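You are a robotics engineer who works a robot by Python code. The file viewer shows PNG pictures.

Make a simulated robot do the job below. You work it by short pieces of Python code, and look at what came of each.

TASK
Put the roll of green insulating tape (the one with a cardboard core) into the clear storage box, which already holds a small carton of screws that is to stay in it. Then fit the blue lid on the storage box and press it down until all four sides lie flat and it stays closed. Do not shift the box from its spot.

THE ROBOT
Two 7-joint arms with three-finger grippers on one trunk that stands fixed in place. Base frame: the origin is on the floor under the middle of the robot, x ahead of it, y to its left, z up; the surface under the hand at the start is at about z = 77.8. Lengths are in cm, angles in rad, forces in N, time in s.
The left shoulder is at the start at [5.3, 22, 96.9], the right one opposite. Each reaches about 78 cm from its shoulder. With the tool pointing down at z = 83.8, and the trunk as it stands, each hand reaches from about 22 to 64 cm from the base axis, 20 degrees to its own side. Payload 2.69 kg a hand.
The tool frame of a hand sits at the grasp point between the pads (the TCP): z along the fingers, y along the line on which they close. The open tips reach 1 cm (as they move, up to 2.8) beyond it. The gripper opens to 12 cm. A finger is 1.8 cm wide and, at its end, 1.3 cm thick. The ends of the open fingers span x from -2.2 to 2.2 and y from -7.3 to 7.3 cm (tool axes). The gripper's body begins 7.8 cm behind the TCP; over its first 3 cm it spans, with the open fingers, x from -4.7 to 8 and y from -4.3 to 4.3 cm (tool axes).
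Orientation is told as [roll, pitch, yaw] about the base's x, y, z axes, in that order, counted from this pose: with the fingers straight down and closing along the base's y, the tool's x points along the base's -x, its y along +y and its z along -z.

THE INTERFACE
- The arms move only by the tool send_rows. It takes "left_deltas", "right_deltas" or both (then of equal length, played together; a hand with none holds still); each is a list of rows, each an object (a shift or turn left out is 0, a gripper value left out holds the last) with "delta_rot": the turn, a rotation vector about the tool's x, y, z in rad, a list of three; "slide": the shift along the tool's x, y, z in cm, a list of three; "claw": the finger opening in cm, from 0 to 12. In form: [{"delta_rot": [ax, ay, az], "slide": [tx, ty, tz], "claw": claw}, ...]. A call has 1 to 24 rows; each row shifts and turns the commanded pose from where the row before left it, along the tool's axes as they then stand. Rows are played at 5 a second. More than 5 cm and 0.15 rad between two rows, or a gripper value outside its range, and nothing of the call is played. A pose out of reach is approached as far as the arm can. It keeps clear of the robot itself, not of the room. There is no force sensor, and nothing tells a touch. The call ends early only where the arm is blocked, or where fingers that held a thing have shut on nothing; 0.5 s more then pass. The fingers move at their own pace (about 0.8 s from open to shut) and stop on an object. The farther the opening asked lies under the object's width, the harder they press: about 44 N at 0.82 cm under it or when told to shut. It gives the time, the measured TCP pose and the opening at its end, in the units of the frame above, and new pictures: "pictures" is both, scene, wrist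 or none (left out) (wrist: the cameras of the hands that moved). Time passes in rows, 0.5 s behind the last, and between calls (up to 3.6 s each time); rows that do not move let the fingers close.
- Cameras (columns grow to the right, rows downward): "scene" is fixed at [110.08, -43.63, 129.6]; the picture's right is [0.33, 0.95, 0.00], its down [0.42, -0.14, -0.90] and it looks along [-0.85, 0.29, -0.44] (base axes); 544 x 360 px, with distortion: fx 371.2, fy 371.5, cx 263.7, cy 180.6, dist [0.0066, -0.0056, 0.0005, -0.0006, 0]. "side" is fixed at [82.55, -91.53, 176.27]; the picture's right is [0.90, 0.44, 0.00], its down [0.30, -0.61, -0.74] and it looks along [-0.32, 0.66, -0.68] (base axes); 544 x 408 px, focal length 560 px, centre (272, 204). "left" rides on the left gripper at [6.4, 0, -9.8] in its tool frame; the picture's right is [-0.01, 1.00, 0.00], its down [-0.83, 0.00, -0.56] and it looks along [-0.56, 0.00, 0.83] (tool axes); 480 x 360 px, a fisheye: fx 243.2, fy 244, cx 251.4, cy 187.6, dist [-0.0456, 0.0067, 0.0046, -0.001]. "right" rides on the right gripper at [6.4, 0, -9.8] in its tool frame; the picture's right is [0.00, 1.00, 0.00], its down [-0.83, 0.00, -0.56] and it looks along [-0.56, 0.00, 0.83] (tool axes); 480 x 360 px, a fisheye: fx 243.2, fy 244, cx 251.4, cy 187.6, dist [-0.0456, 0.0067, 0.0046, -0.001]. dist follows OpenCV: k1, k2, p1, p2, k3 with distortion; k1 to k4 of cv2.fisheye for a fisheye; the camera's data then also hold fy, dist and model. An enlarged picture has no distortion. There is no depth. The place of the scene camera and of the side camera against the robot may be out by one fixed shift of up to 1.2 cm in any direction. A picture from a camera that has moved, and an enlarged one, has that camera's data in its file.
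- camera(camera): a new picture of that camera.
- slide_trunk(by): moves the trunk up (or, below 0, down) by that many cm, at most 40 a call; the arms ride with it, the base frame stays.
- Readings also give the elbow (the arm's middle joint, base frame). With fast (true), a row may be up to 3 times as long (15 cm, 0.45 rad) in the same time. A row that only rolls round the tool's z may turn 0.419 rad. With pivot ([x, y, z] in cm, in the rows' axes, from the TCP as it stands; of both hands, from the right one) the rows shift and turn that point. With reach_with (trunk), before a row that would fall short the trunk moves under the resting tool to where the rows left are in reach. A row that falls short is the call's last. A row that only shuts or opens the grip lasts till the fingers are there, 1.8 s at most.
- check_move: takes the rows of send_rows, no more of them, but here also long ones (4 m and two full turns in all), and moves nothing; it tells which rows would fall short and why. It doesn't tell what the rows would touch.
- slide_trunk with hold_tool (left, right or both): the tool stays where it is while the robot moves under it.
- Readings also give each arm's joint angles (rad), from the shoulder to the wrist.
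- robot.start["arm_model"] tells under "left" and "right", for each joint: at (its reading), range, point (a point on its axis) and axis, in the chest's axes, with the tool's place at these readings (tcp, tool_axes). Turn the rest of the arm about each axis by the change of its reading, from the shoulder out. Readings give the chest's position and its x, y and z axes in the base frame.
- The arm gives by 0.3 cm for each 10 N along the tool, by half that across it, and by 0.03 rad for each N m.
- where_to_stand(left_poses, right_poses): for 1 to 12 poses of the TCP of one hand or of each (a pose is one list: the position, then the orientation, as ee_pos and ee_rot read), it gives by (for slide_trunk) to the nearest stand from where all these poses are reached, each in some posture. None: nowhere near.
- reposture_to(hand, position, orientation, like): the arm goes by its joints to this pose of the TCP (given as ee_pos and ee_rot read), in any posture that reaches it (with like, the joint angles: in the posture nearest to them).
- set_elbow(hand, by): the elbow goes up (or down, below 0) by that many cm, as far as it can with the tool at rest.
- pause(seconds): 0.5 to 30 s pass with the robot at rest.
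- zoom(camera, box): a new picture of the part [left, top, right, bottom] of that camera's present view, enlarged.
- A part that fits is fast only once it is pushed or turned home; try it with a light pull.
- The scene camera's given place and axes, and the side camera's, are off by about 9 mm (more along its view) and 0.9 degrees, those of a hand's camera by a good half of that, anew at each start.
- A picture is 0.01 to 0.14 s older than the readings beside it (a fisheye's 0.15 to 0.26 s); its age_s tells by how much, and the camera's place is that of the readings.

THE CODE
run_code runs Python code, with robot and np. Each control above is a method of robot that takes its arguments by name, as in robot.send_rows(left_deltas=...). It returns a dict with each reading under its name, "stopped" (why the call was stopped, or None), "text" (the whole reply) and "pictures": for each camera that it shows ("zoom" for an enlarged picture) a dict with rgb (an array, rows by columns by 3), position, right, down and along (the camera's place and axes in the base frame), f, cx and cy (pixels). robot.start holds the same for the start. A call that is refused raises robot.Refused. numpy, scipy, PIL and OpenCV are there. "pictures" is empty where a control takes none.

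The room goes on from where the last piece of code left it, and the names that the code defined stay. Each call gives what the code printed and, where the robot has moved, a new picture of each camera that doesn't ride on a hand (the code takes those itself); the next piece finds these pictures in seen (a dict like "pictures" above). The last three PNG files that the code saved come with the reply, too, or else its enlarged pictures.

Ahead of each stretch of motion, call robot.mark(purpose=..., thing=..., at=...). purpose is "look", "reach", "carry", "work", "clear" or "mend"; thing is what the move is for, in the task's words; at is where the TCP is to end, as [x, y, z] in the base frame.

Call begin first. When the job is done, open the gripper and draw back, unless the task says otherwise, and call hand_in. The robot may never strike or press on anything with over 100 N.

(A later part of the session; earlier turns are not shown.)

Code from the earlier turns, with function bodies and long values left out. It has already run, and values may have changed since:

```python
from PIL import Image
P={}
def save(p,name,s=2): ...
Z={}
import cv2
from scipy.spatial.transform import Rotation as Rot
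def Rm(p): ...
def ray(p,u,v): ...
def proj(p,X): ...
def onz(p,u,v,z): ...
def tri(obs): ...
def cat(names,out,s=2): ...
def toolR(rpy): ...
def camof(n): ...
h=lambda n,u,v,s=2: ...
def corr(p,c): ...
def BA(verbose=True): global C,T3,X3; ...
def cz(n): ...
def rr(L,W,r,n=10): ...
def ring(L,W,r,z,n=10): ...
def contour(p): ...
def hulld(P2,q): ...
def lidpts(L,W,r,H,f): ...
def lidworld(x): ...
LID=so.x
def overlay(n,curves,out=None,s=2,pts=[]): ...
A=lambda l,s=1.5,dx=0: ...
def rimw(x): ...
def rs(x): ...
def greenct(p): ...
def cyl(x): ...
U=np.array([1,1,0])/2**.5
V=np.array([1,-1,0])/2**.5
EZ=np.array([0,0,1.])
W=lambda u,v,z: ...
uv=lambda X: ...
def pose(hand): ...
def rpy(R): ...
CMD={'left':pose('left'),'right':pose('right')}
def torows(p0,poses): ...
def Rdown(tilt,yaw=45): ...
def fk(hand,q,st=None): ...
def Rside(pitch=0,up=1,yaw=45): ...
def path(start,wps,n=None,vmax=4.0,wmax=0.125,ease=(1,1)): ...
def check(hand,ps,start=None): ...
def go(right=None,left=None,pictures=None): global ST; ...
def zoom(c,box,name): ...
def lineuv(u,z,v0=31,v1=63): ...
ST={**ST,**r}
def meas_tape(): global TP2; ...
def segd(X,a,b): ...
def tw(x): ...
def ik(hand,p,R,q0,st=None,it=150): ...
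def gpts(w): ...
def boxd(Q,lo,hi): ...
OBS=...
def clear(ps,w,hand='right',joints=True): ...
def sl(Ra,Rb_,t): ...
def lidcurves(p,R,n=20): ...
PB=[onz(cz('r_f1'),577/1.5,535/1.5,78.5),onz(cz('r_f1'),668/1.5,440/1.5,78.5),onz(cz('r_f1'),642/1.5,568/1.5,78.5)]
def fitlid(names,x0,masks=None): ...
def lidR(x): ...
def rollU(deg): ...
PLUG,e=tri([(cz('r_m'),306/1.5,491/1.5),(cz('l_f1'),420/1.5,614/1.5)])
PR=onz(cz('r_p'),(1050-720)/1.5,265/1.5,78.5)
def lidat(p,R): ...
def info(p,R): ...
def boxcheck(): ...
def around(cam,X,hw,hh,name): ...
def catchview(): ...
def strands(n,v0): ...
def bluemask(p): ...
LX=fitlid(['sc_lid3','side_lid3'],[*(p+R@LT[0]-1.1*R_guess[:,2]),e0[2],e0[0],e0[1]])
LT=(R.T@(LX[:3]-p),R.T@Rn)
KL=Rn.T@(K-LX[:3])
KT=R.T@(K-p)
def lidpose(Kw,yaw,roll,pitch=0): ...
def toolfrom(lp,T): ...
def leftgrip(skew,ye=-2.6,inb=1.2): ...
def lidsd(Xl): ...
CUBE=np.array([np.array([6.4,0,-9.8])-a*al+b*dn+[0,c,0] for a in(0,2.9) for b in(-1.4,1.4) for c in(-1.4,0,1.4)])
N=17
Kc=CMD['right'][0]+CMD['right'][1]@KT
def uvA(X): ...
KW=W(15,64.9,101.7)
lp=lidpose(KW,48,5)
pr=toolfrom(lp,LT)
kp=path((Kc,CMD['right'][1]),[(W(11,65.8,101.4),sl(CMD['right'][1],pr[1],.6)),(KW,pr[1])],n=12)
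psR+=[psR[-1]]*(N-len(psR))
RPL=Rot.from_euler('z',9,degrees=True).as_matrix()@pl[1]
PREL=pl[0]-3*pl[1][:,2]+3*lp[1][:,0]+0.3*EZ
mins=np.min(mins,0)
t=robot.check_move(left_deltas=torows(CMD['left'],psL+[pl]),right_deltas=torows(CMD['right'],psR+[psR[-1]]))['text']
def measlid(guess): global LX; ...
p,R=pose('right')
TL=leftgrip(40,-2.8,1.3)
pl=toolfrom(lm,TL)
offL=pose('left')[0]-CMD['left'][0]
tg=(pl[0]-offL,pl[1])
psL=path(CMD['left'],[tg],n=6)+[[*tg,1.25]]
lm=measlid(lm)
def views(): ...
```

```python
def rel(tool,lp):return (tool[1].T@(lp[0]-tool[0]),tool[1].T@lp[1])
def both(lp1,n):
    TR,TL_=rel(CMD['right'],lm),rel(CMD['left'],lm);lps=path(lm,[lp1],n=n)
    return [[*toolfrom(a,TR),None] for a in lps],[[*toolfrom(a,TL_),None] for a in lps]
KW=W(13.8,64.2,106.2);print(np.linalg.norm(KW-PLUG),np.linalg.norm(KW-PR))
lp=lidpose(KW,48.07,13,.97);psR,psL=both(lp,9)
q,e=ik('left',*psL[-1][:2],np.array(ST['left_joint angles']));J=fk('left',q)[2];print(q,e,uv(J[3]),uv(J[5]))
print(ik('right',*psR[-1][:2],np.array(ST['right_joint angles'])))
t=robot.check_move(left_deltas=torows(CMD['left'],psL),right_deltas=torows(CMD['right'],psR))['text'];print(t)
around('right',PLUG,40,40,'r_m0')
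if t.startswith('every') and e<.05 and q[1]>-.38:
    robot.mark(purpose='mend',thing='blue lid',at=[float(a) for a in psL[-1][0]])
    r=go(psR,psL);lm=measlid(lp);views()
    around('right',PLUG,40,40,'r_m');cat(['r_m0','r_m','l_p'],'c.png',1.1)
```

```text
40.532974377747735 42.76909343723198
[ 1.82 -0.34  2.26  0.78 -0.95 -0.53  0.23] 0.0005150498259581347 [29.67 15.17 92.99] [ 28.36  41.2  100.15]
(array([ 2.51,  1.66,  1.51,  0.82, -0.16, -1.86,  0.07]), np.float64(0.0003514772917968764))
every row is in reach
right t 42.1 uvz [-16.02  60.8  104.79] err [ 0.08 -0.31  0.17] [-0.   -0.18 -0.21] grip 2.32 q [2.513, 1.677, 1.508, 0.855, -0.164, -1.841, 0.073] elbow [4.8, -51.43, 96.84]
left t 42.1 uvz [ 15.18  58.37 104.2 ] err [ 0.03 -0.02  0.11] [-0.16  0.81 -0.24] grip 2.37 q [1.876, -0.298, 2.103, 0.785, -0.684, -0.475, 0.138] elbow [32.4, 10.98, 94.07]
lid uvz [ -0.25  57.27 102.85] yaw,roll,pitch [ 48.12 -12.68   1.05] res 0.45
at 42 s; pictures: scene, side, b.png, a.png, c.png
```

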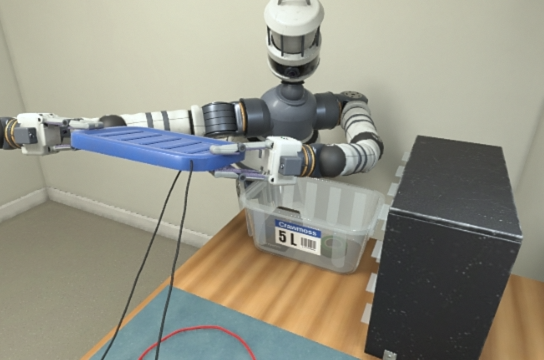

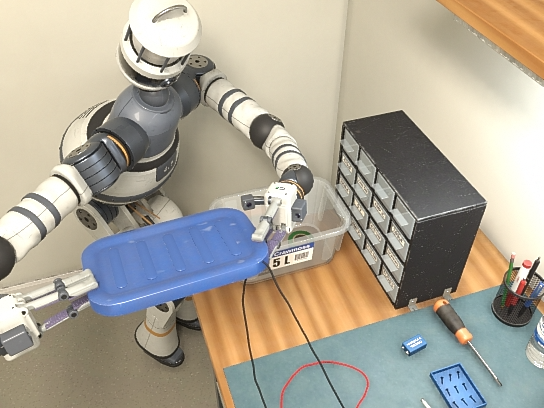

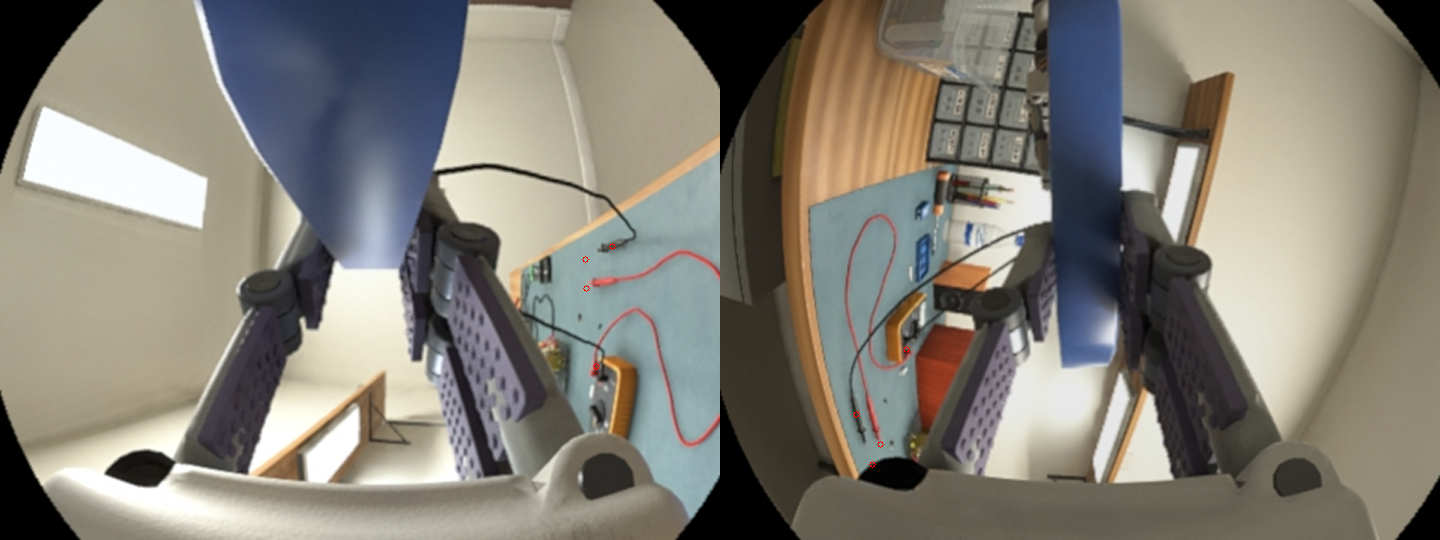

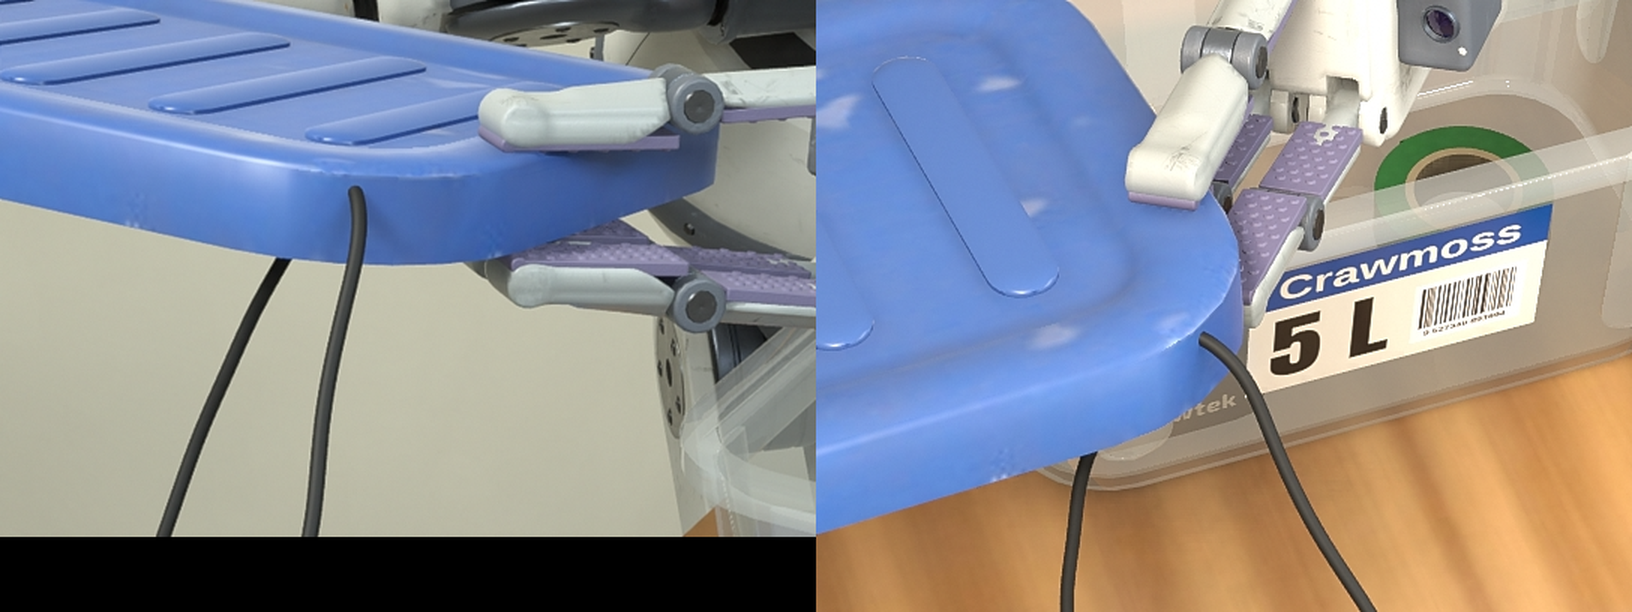

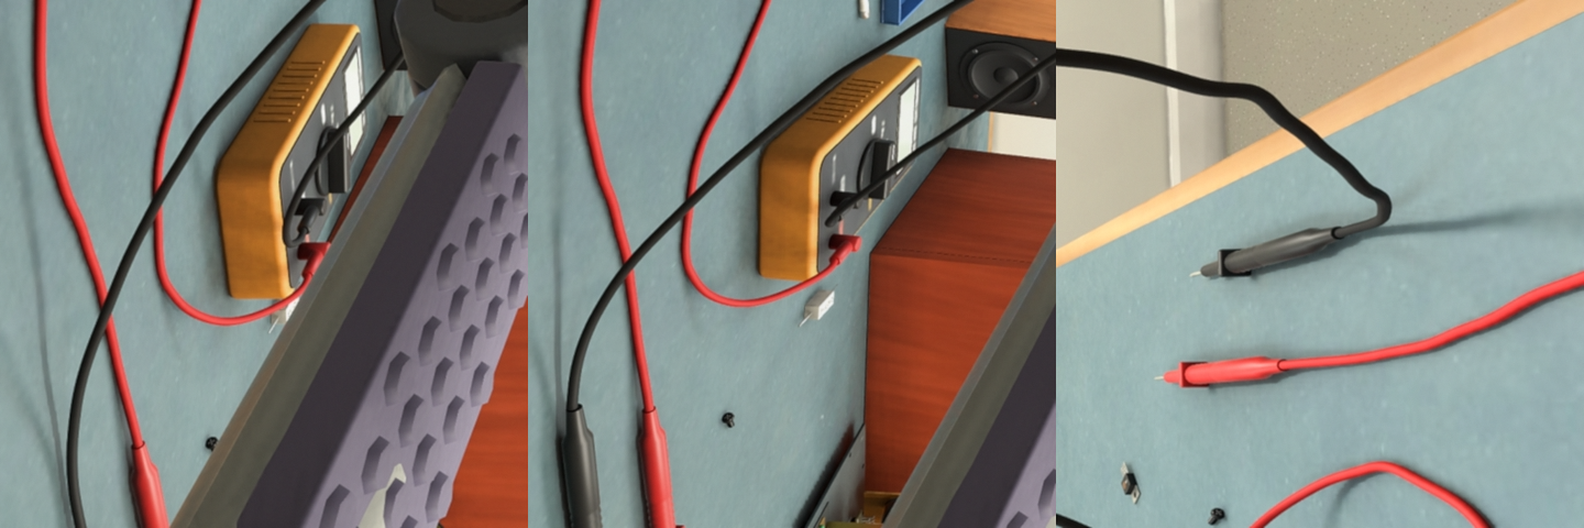

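```python
for nm,a,b in[('meter near corner',(229,296),(761,274)),('meter corner2',(216,172),(759,165)),('screw',(211,443),(729,420)),('res lead',(269,327),(801,326))]:
    print(nm,uv(onz(cz('r_m0'),a[0]/1.1,a[1]/1.1,78.1)),uv(onz(cz('r_m'),(b[0]-528)/1.1,b[1]/1.1,78.1)))
print('probe tip',uv(onz(cz('l_p'),(1192-1056)/1.1,275/1.1,78.5)),'rear',uv(onz(cz('l_p'),(1338-1056)/1.1,232/1.1,78.5)),'red',uv(onz(cz('l_p'),(1154-1056)/1.1,379/1.1,78.5)),[uv(a) for a in PB])
K,e=tri([(cz('sc_c1'),354/1.5,191/1.5),(cz('side_c1'),(1203-816)/1.5,340/1.5)]);print(uv(K),e,lm[1].T@(K-lm[0]),np.linalg.norm(K-PLUG))
around('left',PLUG+5*U,45,45,'l_m');save(Z['l_m'],'c.png',2)
```

```text
meter near corner [24.32 98.   78.1 ] [24.59 97.52 78.1 ]
meter corner2 [24.63 90.72 78.1 ] [24.74 90.44 78.1 ]
screw [ 20.24 103.66  78.1 ] [ 20.68 104.51  78.1 ]
res lead [ 28.87 103.97  78.1 ] [ 29.26 104.96  78.1 ]
probe tip [  8.28 104.69  78.5 ] rear [ 8.46 92.18 78.5 ] red [ 13.31 109.66  78.5 ] [array([  8.9 , 109.66,  78.5 ]), array([ 8.57, 96.89, 78.5 ]), array([ 14.01, 109.66,  78.5 ])]
[ 12.97  65.1  106.33] [0.02, 0.02] [12.71 -9.14  1.75] 40.18241150243394
at 42 s; pictures: c.png
```

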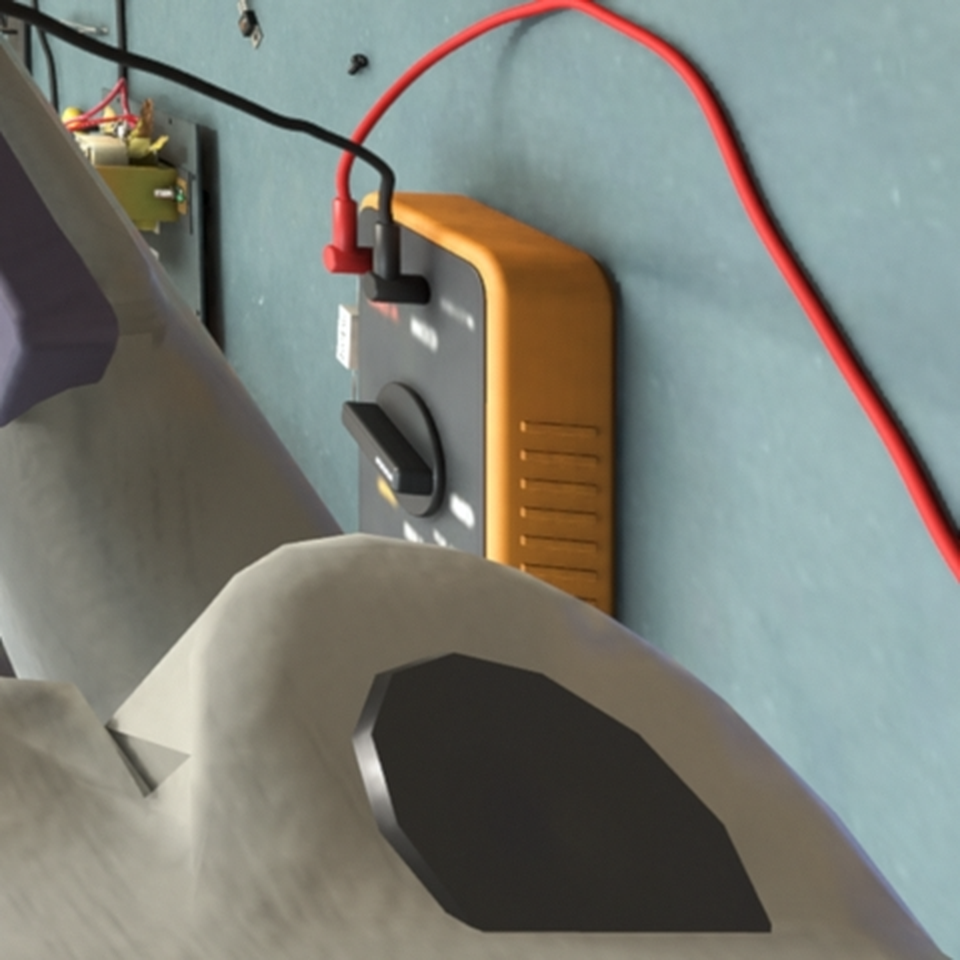

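```python
PM=W(10.5,101,78.5)
around('left',PM,30,30,'l_p');around('right',PM,38,38,'r_p2');cat(['l_p','r_p2'],'a.png',1.6)
def plan(n,u0=2,u1=32,v0=86,v1=116,z=78.5,s=.05):
    gu,gv=np.meshgrid(np.arange(u0,u1,s),np.arange(v0,v1,s));Xg=gu.reshape(-1,1)*U+gv.reshape(-1,1)*V+z*EZ
    q=proj(cz(n),Xg).astype(np.float32)-.5;im=cv2.remap(np.asarray(Z[n]['rgb']).astype(np.uint8),q[:,0].reshape(gu.shape),q[:,1].reshape(gu.shape),cv2.INTER_CUBIC)
    for v in range(int(np.ceil(v0/5))*5,int(v1),5):cv2.line(im,(0,int((v-v0)/s)),(im.shape[1],int((v-v0)/s)),(255,255,0),1);cv2.putText(im,str(v),(2,int((v-v0)/s)-2),0,.4,(255,255,0))
    return im
Image.fromarray(np.hstack([plan(n,u1=22) for n in['r_f1','l_p','r_p2']])).save('b.png')
```

```text
at 42 s; pictures: a.png, b.png
```

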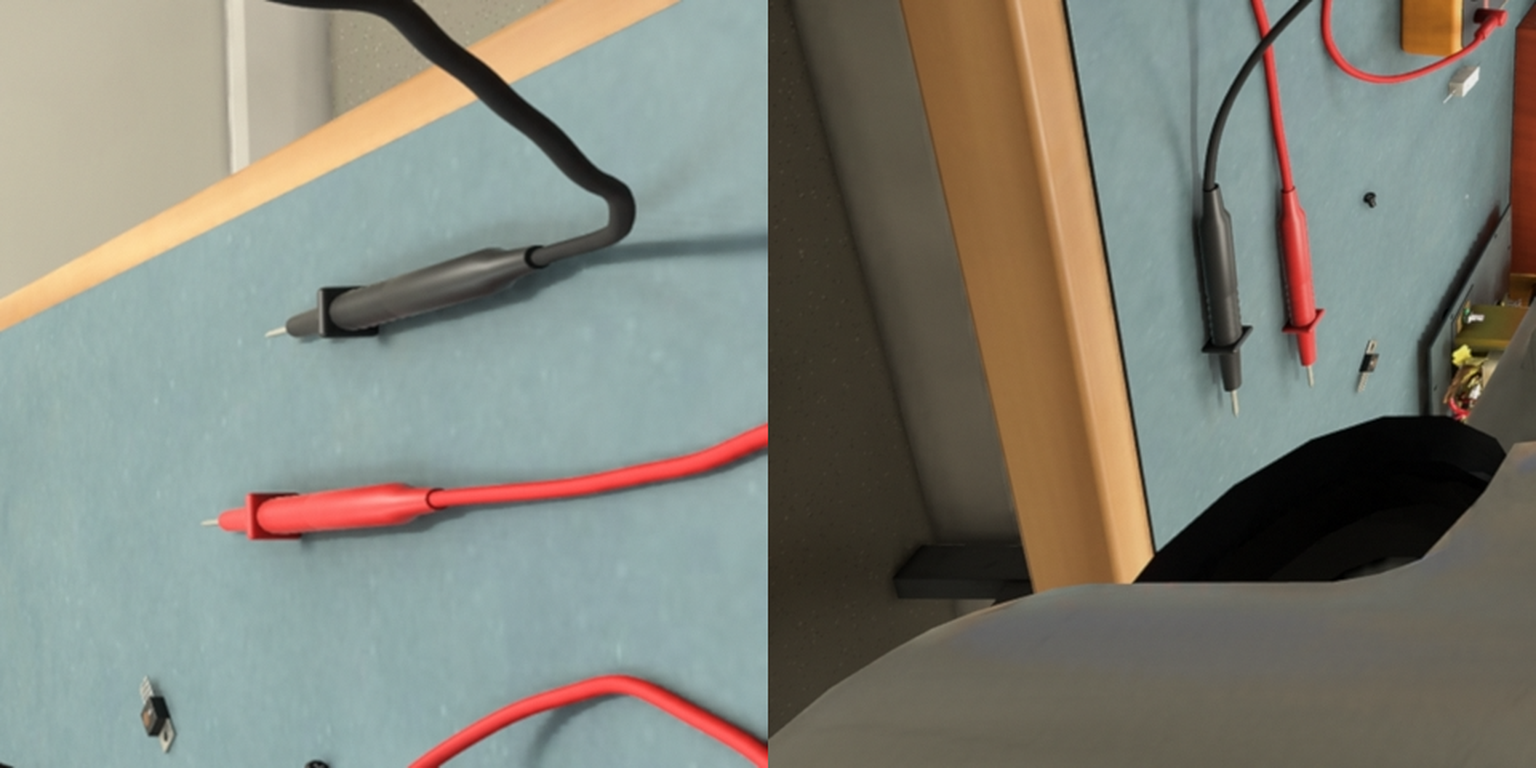

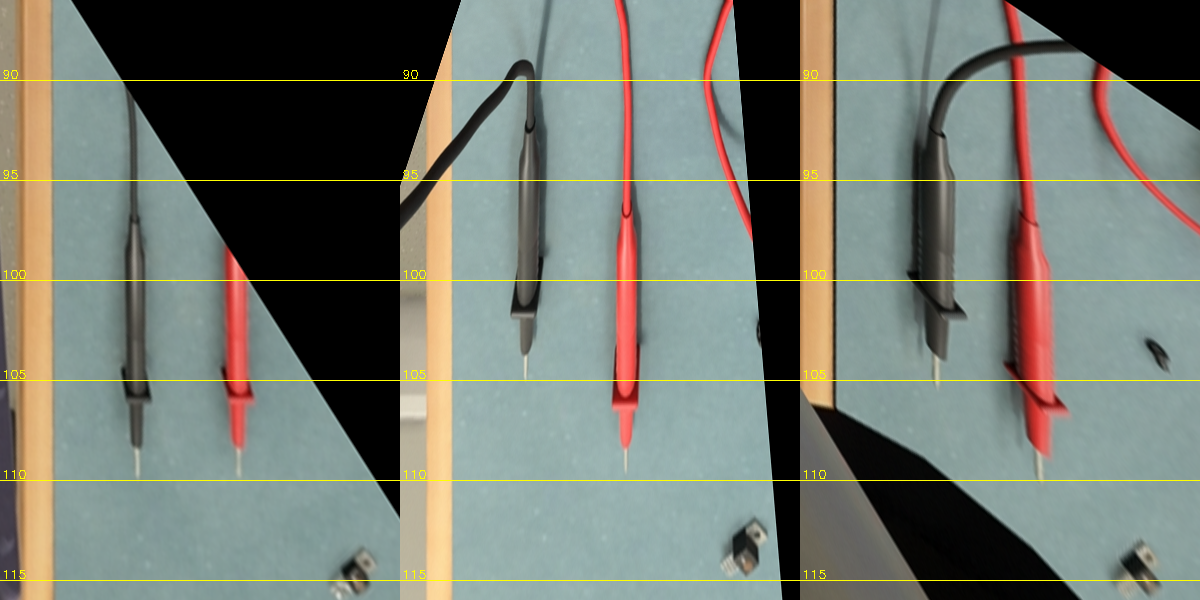

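```python
KL=lm[1].T@(K-lm[0]);PLUG=PLUG-1.2*V;PR=W(8.6,92.4,78.5)
KW=W(16,66.2,101.2);print(np.linalg.norm(KW-PLUG),np.linalg.norm(KW-PR))
lp=lidpose(KW,47,3,0);psR,psL=both(lp,7)
q,e=ik('left',*psL[-1][:2],np.array(ST['left_joint angles']));J=fk('left',q)[2];print(q,e,uv(J[3]),uv(J[5]))
Xg=gpts(2.3)@psL[-1][1].T+psL[-1][0];cl=[boxd(uvA(Xg),*OBS[k]) for k in('box','cab')];print(cl)
t=robot.check_move(left_deltas=torows(CMD['left'],psL),right_deltas=torows(CMD['right'],psR))['text'];print(t)
def trace():
    K=lm[0]+lm[1]@KL
    around('scene',K-6*EZ+5*V,50,45,'sc_s');around('side',K-6*EZ+6*V,55,45,'side_s');cat(['sc_s','side_s'],'a.png',1.5)
    def st(n):
        im=np.asarray(Z[n]['rgb']).astype(float);m=((im.max(2)<(75 if n=='sc_s' else 105))&(im[...,2]-im[...,0]<12)&(im[...,0]-im[...,2]<(9 if n=='sc_s' else 25))).astype(np.uint8)
        m=cv2.morphologyEx(m,cv2.MORPH_CLOSE,np.ones((7,7)));m=cv2.morphologyEx(m,cv2.MORPH_OPEN,np.ones((3,3)))
        nn,l,s_,c_=cv2.connectedComponentsWithStats(m);ks=1+np.argsort(-s_[1:,3])[:2];ks=sorted(ks,key=lambda k:c_[k][0])
        return [np.array([(np.flatnonzero(l[y]==k).mean()+.5,y+.5) for y in range(s_[k,1]+3,s_[k,1]+s_[k,3]-2)]) for k in ks]
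    out=[]
    for a,b in zip(st('sc_s'),st('side_s')):
        c1,c2=cz('sc_s'),cz('side_s');D=np.array([ray(c1,*x)[1] for x in a]);pts=[]
        for x in b[::4]:
            o,d=ray(c2,*x);f=D@np.cross(d,c1['position']-o);k=np.flatnonzero(f[:-1]*f[1:]<0)
            if len(k):pts.append(tri([(c2,*x),(c1,*a[k[0]])])[0])
        out.append(np.array(pts))
    return out
if t.startswith('every') and e<.05 and min(cl)>2.5:
    robot.mark(purpose='mend',thing='blue lid',at=[float(a) for a in psL[-1][0]])
    r=go(psR,psL);lm=measlid(lp);cur=trace()
    for c in cur:print(uvA(c)[::5])
```

```text
34.58433133883587 35.44700269416301
[ 1.94 -0.31  2.04  0.57 -0.66 -0.65  0.21] 0.005516886718693486 [30.28 15.2  95.68] [31.94 41.94 99.28]
[np.float64(3.649059083395997), np.float64(5.428101642925)]
every row is in reach
right t 43.8 uvz [-12.89  60.96 100.07] err [ 0.07 -0.38  0.14] [ 0.15 -1.08 -0.27] grip 2.32 q [2.442, 1.761, 1.318, 1.065, -0.002, -1.655, 0.023] elbow [2.79, -51.12, 95.34]
left t 43.8 uvz [ 18.27  59.28 100.18] err [-0.06  0.02  0.03] [-0.5   0.42 -0.3 ] grip 2.37 q [1.936, -0.319, 2.051, 0.559, -0.646, -0.654, 0.201] elbow [32.0, 10.47, 95.59]
lid uvz [ 2.93 57.6  98.97] yaw,roll,pitch [47.03 -3.66  0.1 ] res 0.42
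[[12.95 65.97 97.69]
 [12.5  66.09 96.77]
 [12.12 66.25 95.9 ]
 [11.71 66.38 94.94]
 [11.36 66.55 94.02]
 [11.15 66.78 93.12]
 [10.98 67.07 92.23]
 [10.82 67.34 91.35]
 [10.67 67.69 90.54]
 [10.52 67.99 89.67]
 [10.33 68.34 88.84]
 [10.14 68.71 88.05]
 [ 9.96 69.09 87.28]
 [ 9.8  69.52 86.56]
 [ 9.69 69.98 85.85]
 [ 9.58 70.48 85.2 ]
 [ 9.5  70.97 84.54]]
[[18.16 66.59 99.81]
 [18.6  67.   98.93]
 [19.07 67.47 98.08]
 [19.74 67.88 97.05]
 [20.44 68.33 96.06]
 [20.87 68.79 95.18]
 [21.1  69.26 94.39]
 [21.3  69.76 93.66]
 [21.51 70.27 92.91]
 [21.68 70.8  92.21]
 [21.81 71.35 91.57]
 [21.95 71.89 90.88]
 [22.01 72.45 90.28]]
at 44 s; pictures: scene, side, a.png
```

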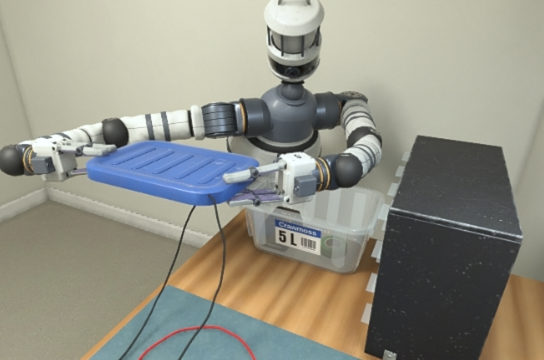

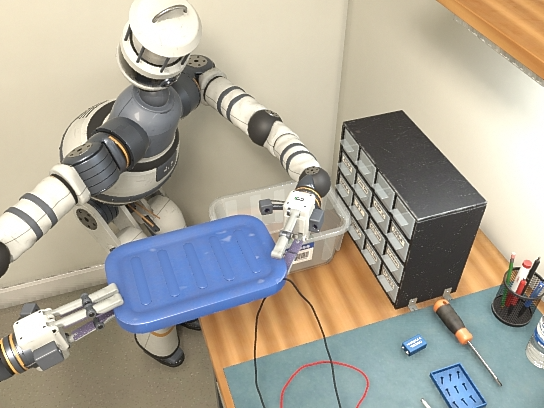

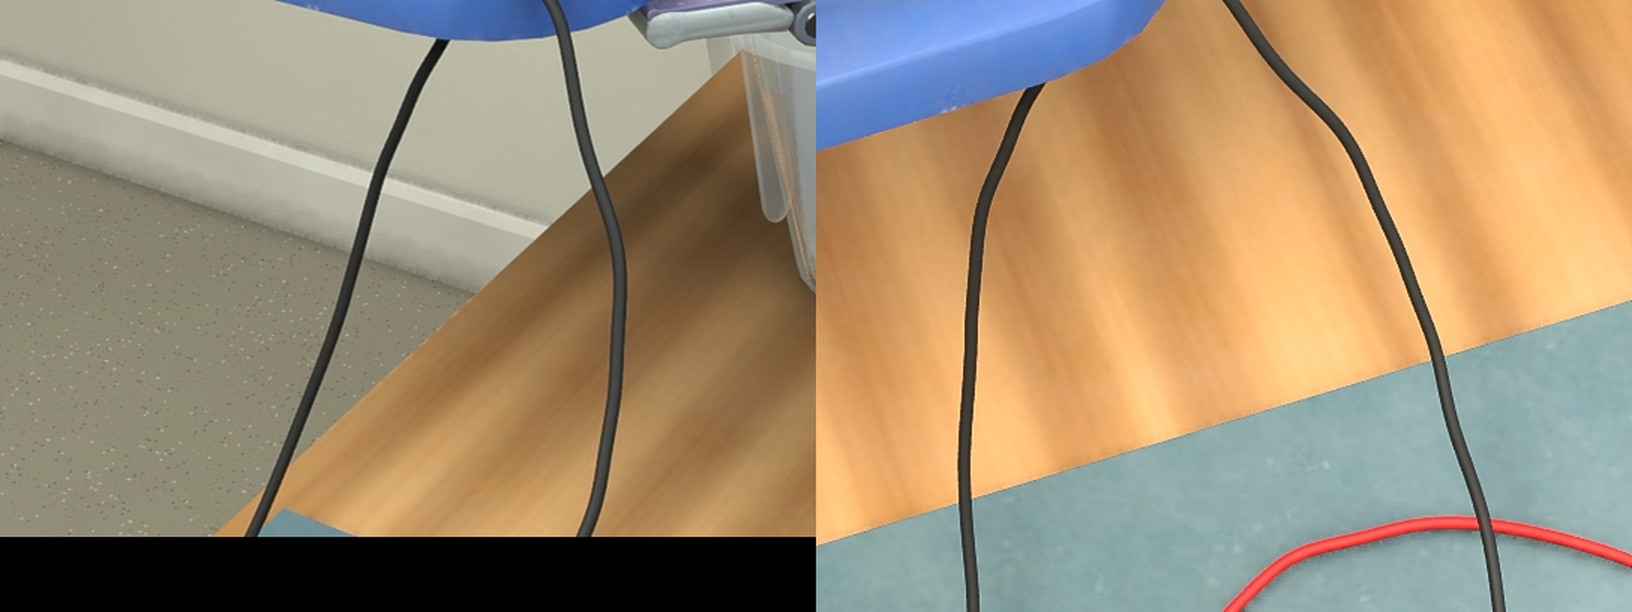

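```python
robot.mark(purpose='mend',thing='blue lid',at=[float(a) for a in CMD['right'][0]])
r=go([[*CMD['right'],w] for w in(2.9,3.8,5,6.2,7.4)])
lm=measlid((lm[0]-.8*EZ,lm[1]@Rot.from_euler('y',-3,degrees=True).as_matrix()))
p,R=pose('right');print('thumb in lid',lm[1].T@(p+R@np.array([0,-3.7,1.2])-lm[0]),r['left_grip_width'])
Z['r14']=robot.camera(camera='right')['pictures']['right'];overlay('r14',lidcurves(*lm));overlay('sc_lid3',lidcurves(*lm))
around('right',lm[0]+lm[1]@KL,35,35,'r_k');save(Z['r_k'],'c.png',2)
```

```text
right t 46.5 uvz [-13.02  61.14 100.09] err [-0.06 -0.21  0.16] [-0.5  -0.   -0.24] grip 7.38 q [2.44, 1.763, 1.333, 1.065, -0.026, -1.655, 0.044] elbow [2.91, -51.42, 95.5]
lid uvz [ 3.05 57.73 98.61] yaw,roll,pitch [47.23 -4.   -1.43] res 0.42
thumb in lid [-14.63  -2.68  -1.89] 2.37
at 47 s; pictures: scene, side, r14_o.png, sc_lid3_o.png, c.png
```

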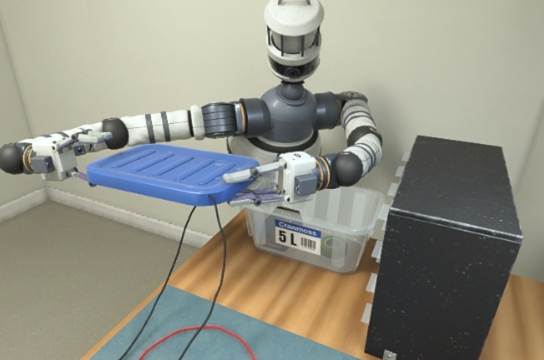

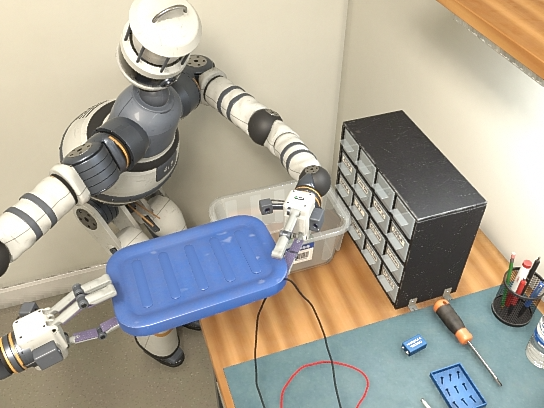

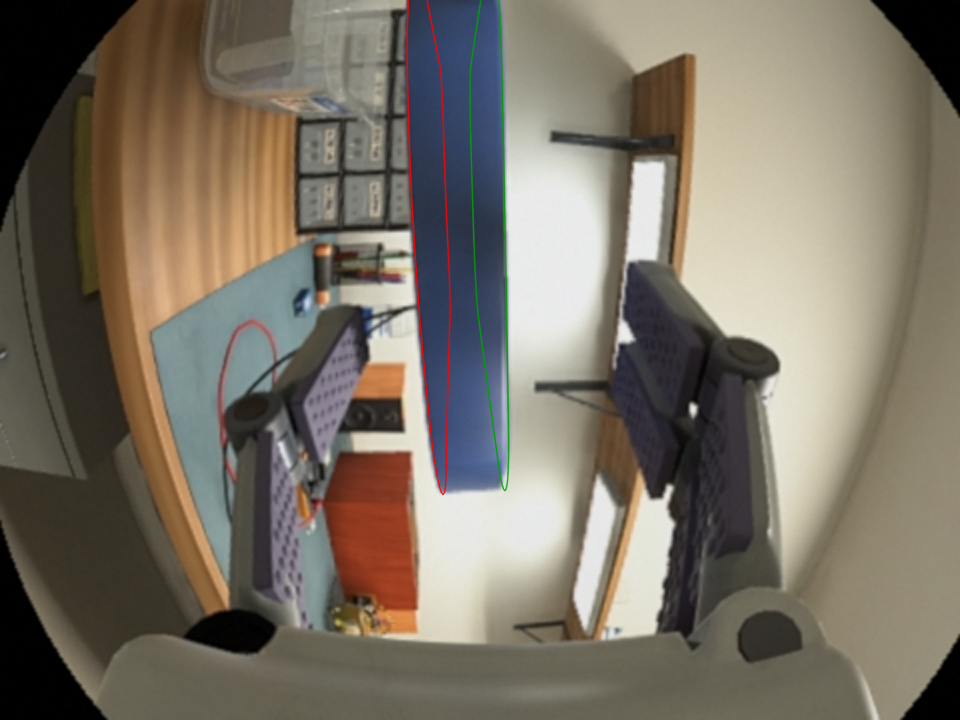

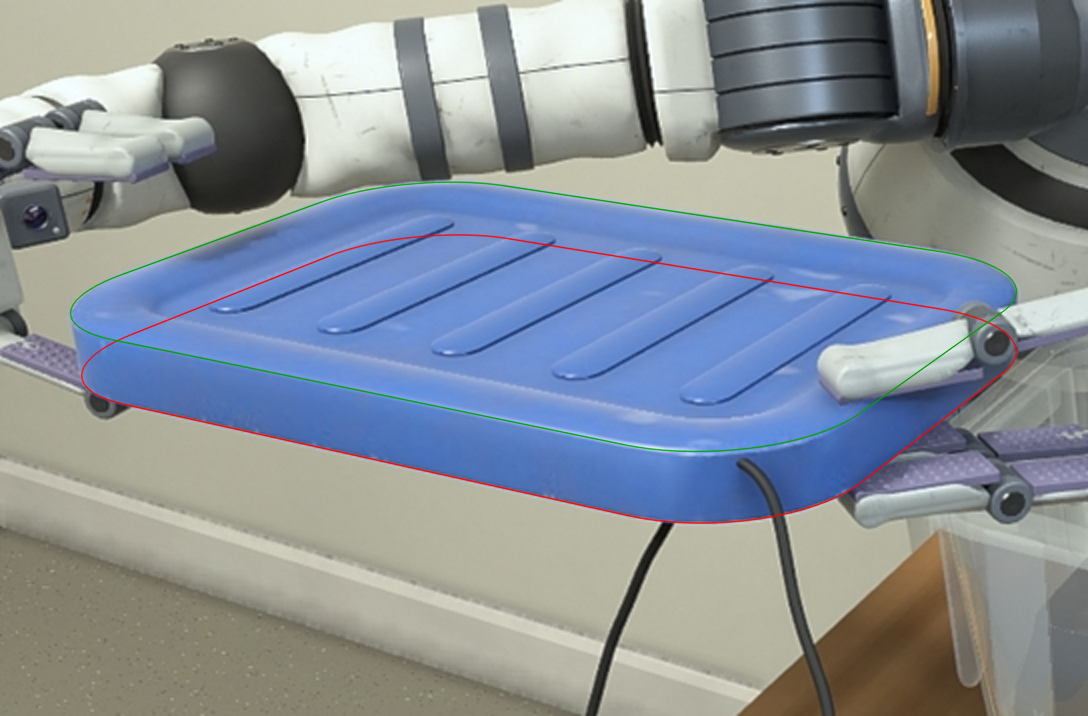

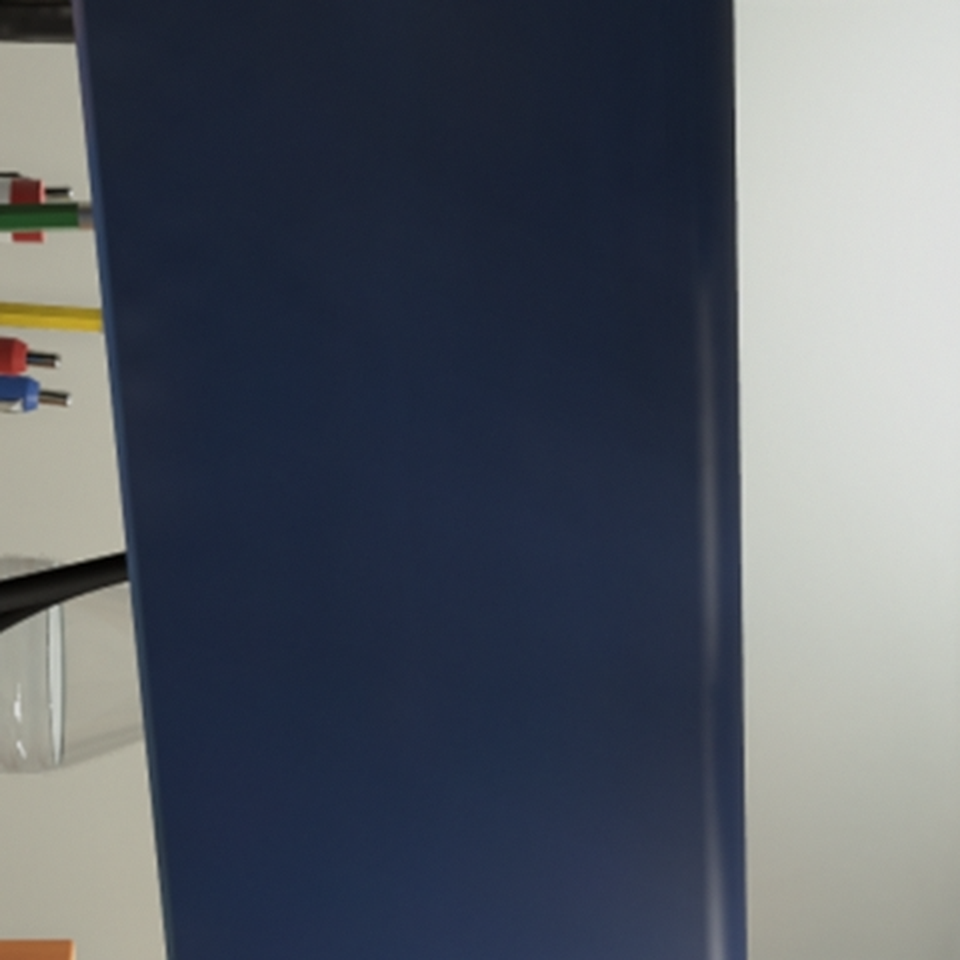

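```python
def Rroll(roll,yaw=47,pitch=0):return Rside(pitch,1,yaw)@Rot.from_euler('z',-roll,degrees=True).as_matrix()
RQ=Rroll(112);print('x',uv(RQ[:,0]),'y',uv(RQ[:,1]))
PQ=W(4.2,66.9,92.8)
ps=path(CMD['right'],[(W(-16.6,62,98.5),Rroll(8,56,-4)),(W(-16.3,63.8,92.5),Rroll(40,52,-2)),(W(-9,66,91),Rroll(82,49)),(PQ,RQ)],n=22)
for p_ in ps[5:]:p_[2]=5
check('right',ps)
w=7.4;q=np.array(ST['right_joint angles'])
for b in ps:
    w=b[2] or w;Xg=np.vstack([gpts(w),CUBE])@b[1].T+b[0];q,e=ik('right',b[0],b[1],q)
    print(uv(b[0]),'lid',lidsd((Xg-lm[0])@lm[1]).min().round(1),{k:round(float(boxd(uvA(Xg),*OBS[k])),1) for k in('box','table')},q,e.round(2))
```

```text
x [ 0.01  0.37 -0.93] y [-0.03 -0.93 -0.37]
22 rows; max step 2.89 0.109
every row is in reach
[-13.8   61.48  99.66] lid 2.2 {'box': 23.8, 'table': 21.9} [ 2.44  1.74  1.31  0.99 -0.01 -1.71  0.02] 0.0
[-16.12  61.87  98.88] lid 2.9 {'box': 26.1, 'table': 22.9} [ 2.44  1.7   1.29  0.84 -0.02 -1.83 -0.04] 0.01
[-16.76  62.2   97.72] lid 2.7 {'box': 26.9, 'table': 22.6} [ 2.43  1.68  1.26  0.77 -0.02 -1.87 -0.15] 0.0
[-16.88  62.52  96.46] lid 2.7 {'box': 27.3, 'table': 21.9} [ 2.42  1.67  1.21  0.75 -0.   -1.87 -0.28] 0.0
[-16.88  62.85  95.19] lid 2.7 {'box': 27.6, 'table': 21.1} [ 2.4   1.66  1.16  0.74  0.03 -1.86 -0.43] 0.0
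[-16.76  63.18  94.03] lid 2.4 {'box': 26.8, 'table': 20.8} [ 2.39  1.66  1.1   0.74  0.07 -1.85 -0.58] 0.0
[-16.57  63.49  93.1 ] lid 2.5 {'box': 26.5, 'table': 20.2} [ 2.38  1.65  1.05  0.74  0.12 -1.84 -0.73] 0.0
[-16.31  63.79  92.52] lid 2.6 {'box': 26.1, 'table': 19.7} [ 2.37  1.64  1.02  0.74  0.14 -1.82 -0.86] 0.0
[-15.92  64.07  92.18] lid 2.7 {'box': 25.7, 'table': 19.3} [ 2.37  1.64  1.    0.74  0.15 -1.8  -0.96] 0.0
[-15.29  64.35  91.87] lid 2.7 {'box': 25.1, 'table': 18.7} [ 2.37  1.64  0.99  0.76  0.15 -1.77 -1.07] 0.0
[-14.46  64.63  91.6 ] lid 3.0 {'box': 24.4, 'table': 18.0} [ 2.38  1.64  0.99  0.79  0.14 -1.74 -1.18] 0.0
[-13.45  64.92  91.37] lid 3.4 {'box': 23.6, 'table': 17.2} [ 2.38  1.64  0.99  0.83  0.14 -1.69 -1.28] 0.0
[-12.29  65.22  91.19] lid 3.9 {'box': 22.7, 'table': 16.4} [ 2.39  1.63  0.99  0.87  0.13 -1.64 -1.38] 0.0
[-11.01  65.53  91.07] lid 4.3 {'box': 21.8, 'table': 15.6} [ 2.39  1.63  0.98  0.91  0.13 -1.59 -1.48] 0.0
[-9.64 65.85 91.01] lid 4.5 {'box': 20.8, 'table': 14.9} [ 2.4   1.62  0.98  0.95  0.13 -1.54 -1.58] 0.0
[-8.13 66.17 91.03] lid 4.9 {'box': 19.9, 'table': 14.0} [ 2.4   1.61  0.98  0.99  0.13 -1.48 -1.68] 0.0
[-6.16 66.41 91.19] lid 4.4 {'box': 18.7, 'table': 12.8} [ 2.41  1.6   0.98  1.04  0.13 -1.41 -1.78] 0.0
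[-3.76 66.58 91.49] lid 2.8 {'box': 17.1, 'table': 11.7} [ 2.42  1.58  0.98  1.1   0.14 -1.33 -1.88] 0.0
[-1.03 66.71 91.9 ] lid 2.1 {'box': 15.4, 'table': 11.0} [ 2.42  1.56  0.98  1.16  0.15 -1.24 -1.98] 0.0
[ 1.82 66.81 92.38] lid 1.6 {'box': 14.1, 'table': 11.1} [ 2.42  1.52  0.99  1.21  0.17 -1.16 -2.08] 0.0
[ 3.6  66.88 92.69] lid 1.3 {'box': 13.5, 'table': 10.1} [ 2.41  1.49  0.99  1.23  0.19 -1.11 -2.14] 0.0
[ 4.2 66.9 92.8] lid 1.2 {'box': 13.3, 'table': 9.7} [ 2.41  1.48  0.99  1.24  0.2  -1.09 -2.16] 0.01
at 47 s; pictures: scene, side
```

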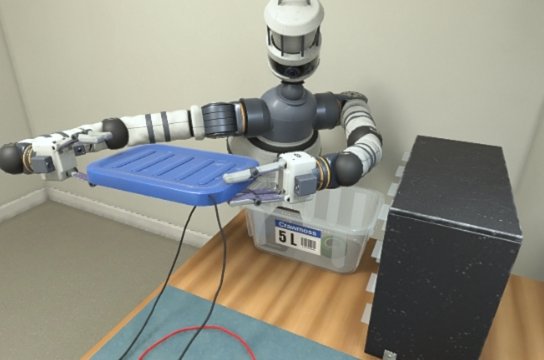

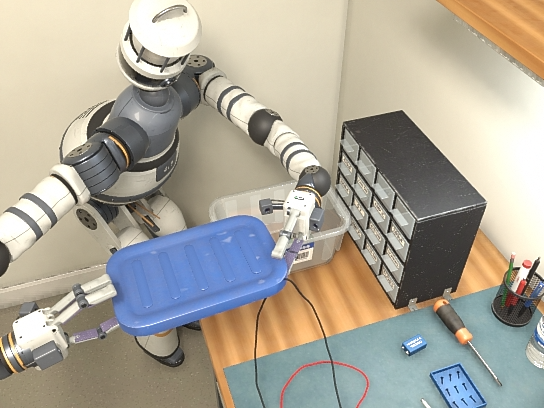

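```python
robot.mark(purpose='mend',thing='meter lead caught on the blue lid',at=[float(a) for a in PQ])
r=go(ps);lm=measlid(lm)
Z['r14']=robot.camera(camera='right')['pictures']['right'];overlay('r14',lidcurves(*lm),pts=list(cur[0][::5]))
around('right',lm[0]+lm[1]@KL,50,50,'r_k');save(Z['r_k'],'c.png',2)
K=lm[0]+lm[1]@KL;around('scene',K-6*EZ-8*U,100,66,'sc_c1');around('side',K-4*EZ-8*U,100,75,'side_c1');cat(['sc_c1','side_c1'],'a.png',1.5)
```

```text
right t 51.4 uvz [ 4.09 66.7  92.91] err [-0.11 -0.2   0.11] [-0.5  -0.22 -0.12] grip 5.02 q [2.47, 1.491, 0.941, 1.253, 0.187, -1.08, -2.162] elbow [9.95, -50.91, 97.59]
lid uvz [ 3.04 57.73 98.61] yaw,roll,pitch [47.31 -3.98 -1.47] res 0.37
at 51 s; pictures: scene, side, r14_o.png, c.png, a.png
```

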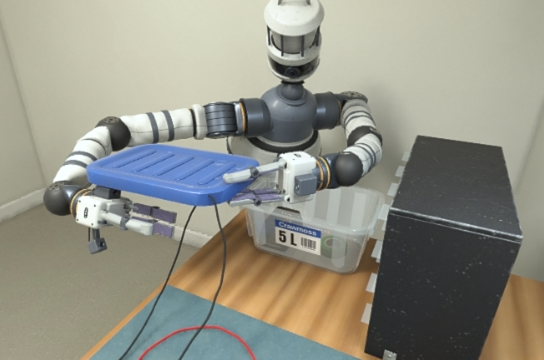

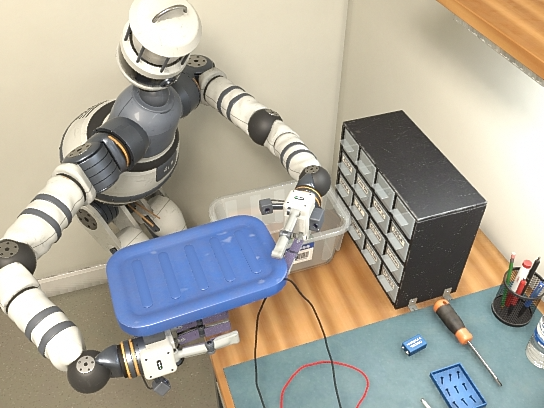

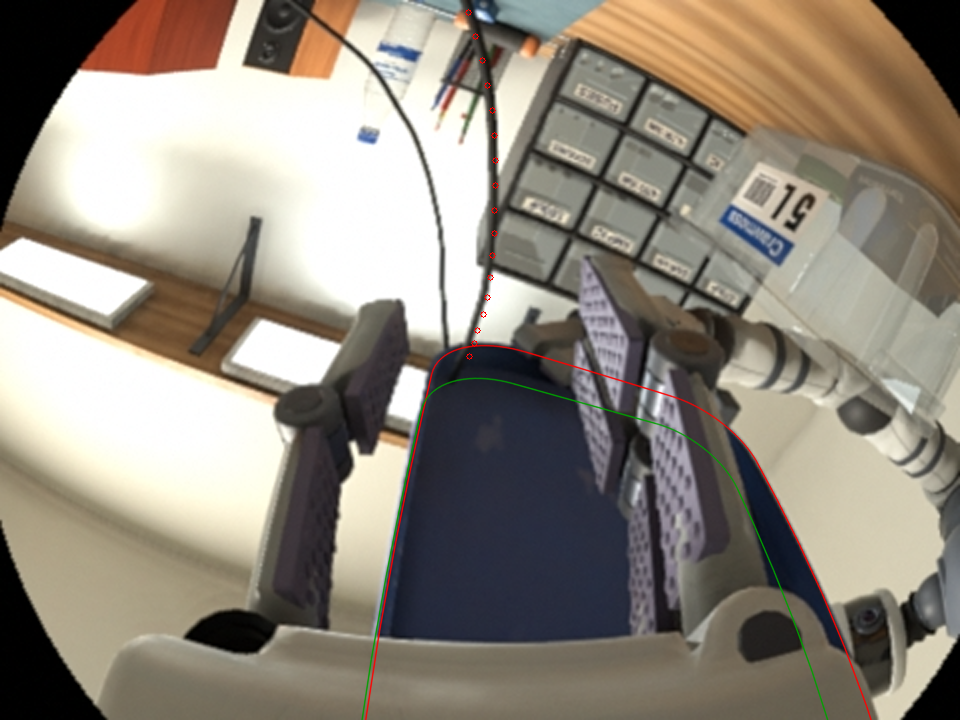

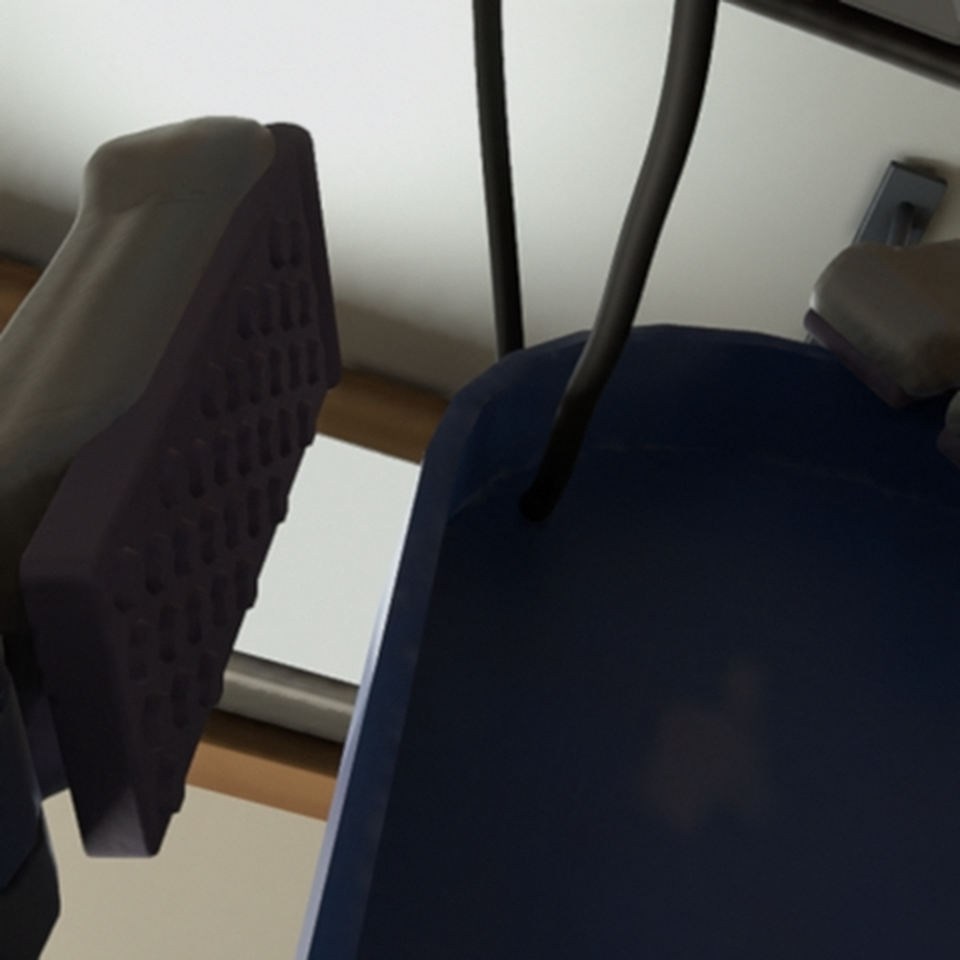

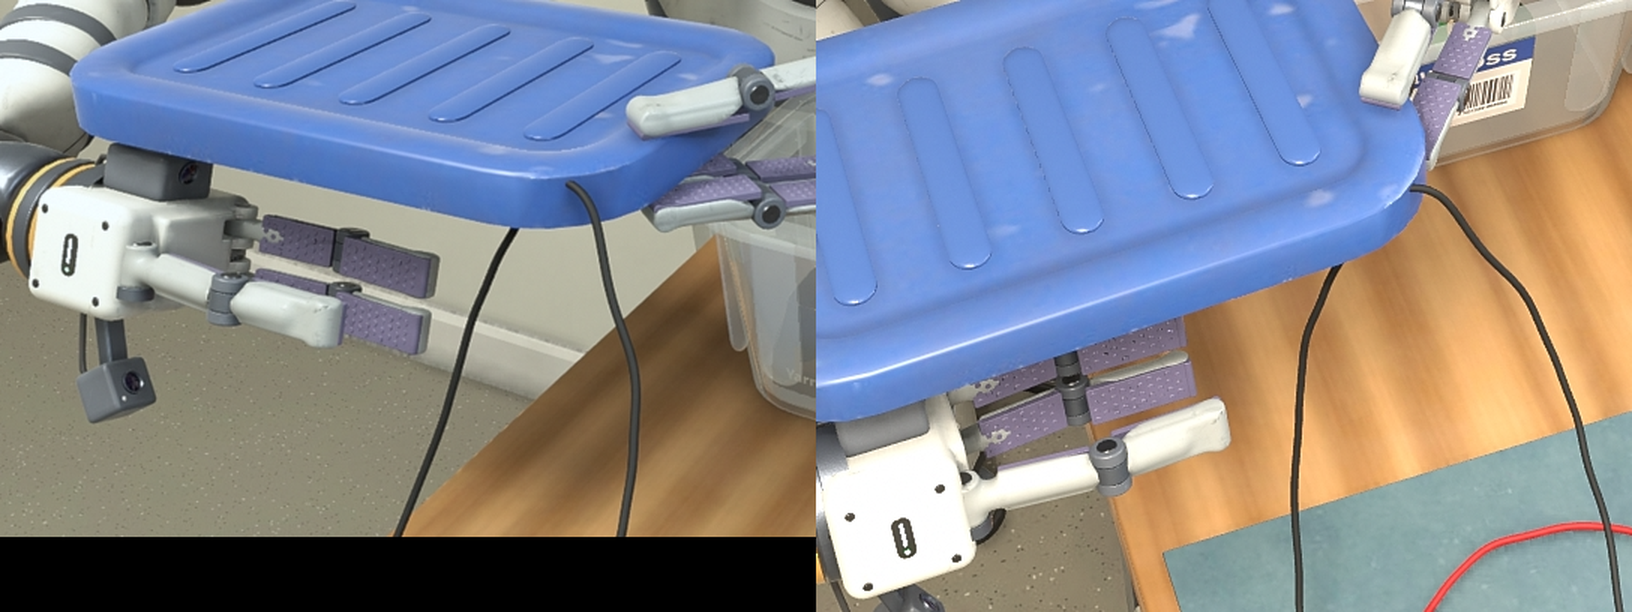

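```python
def inlid(n,u,v,z):
    o,d=ray(cz(n),u,v);o=lm[1].T@(o-lm[0]);d=lm[1].T@d;return o+d*(z-o[2])/d[2]
print('outer edge',inlid('r_k',367/2,700/2,0),'inner edge',inlid('r_k',410/2,700/2,0),'far outer',inlid('r_k',740/2,333/2,0))
for z in(.8,1,1.2,1.5,1.8):print(z,'entry',inlid('r_k',535/2,505/2,z),'ceiling line',inlid('r_k',700/2,456/2,z))
im=np.asarray(Z['r_k']['rgb']).astype(float);Image.fromarray(np.clip(255*(im/70)**.7,0,255).astype(np.uint8)).resize((960,960),Image.LANCZOS).save('c.png')
print(((cur[0]-lm[0])@lm[1])[:30:5])
p,R=pose('right');print(((cur[0]-p)@R)[:50:5])
```

```text
outer edge [  6.07 -10.11   0.  ] inner edge [ 6.22 -9.74  0.  ] far outer [14.89 -6.75  0.  ]
0.8 entry [11.08 -8.82  0.8 ] ceiling line [13.08 -6.97  0.8 ]
1 entry [11.39 -8.79  1.  ] ceiling line [13.42 -6.91  1.  ]
1.2 entry [11.7  -8.77  1.2 ] ceiling line [13.76 -6.86  1.2 ]
1.5 entry [12.16 -8.73  1.5 ] ceiling line [14.27 -6.78  1.5 ]
1.8 entry [12.63 -8.69  1.8 ] ceiling line [14.78 -6.7   1.8 ]
[[ 9.55 -8.53 -1.76]
 [ 9.06 -8.58 -2.67]
 [ 8.66 -8.65 -3.54]
 [ 8.22 -8.71 -4.5 ]
 [ 7.84 -8.79 -5.41]
 [ 7.6  -8.96 -6.32]]
[[-4.61 -1.43  8.86]
 [-3.72 -1.18  8.41]
 [-2.86 -0.98  8.02]
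 [-1.92 -0.72  7.62]
 [-1.02 -0.51  7.27]
 [-0.1  -0.38  7.05]
 [ 0.83 -0.3   6.87]
 [ 1.74 -0.21  6.7 ]
 [ 2.63 -0.22  6.55]
 [ 3.55 -0.15  6.39]]
at 51 s; pictures: c.png
```

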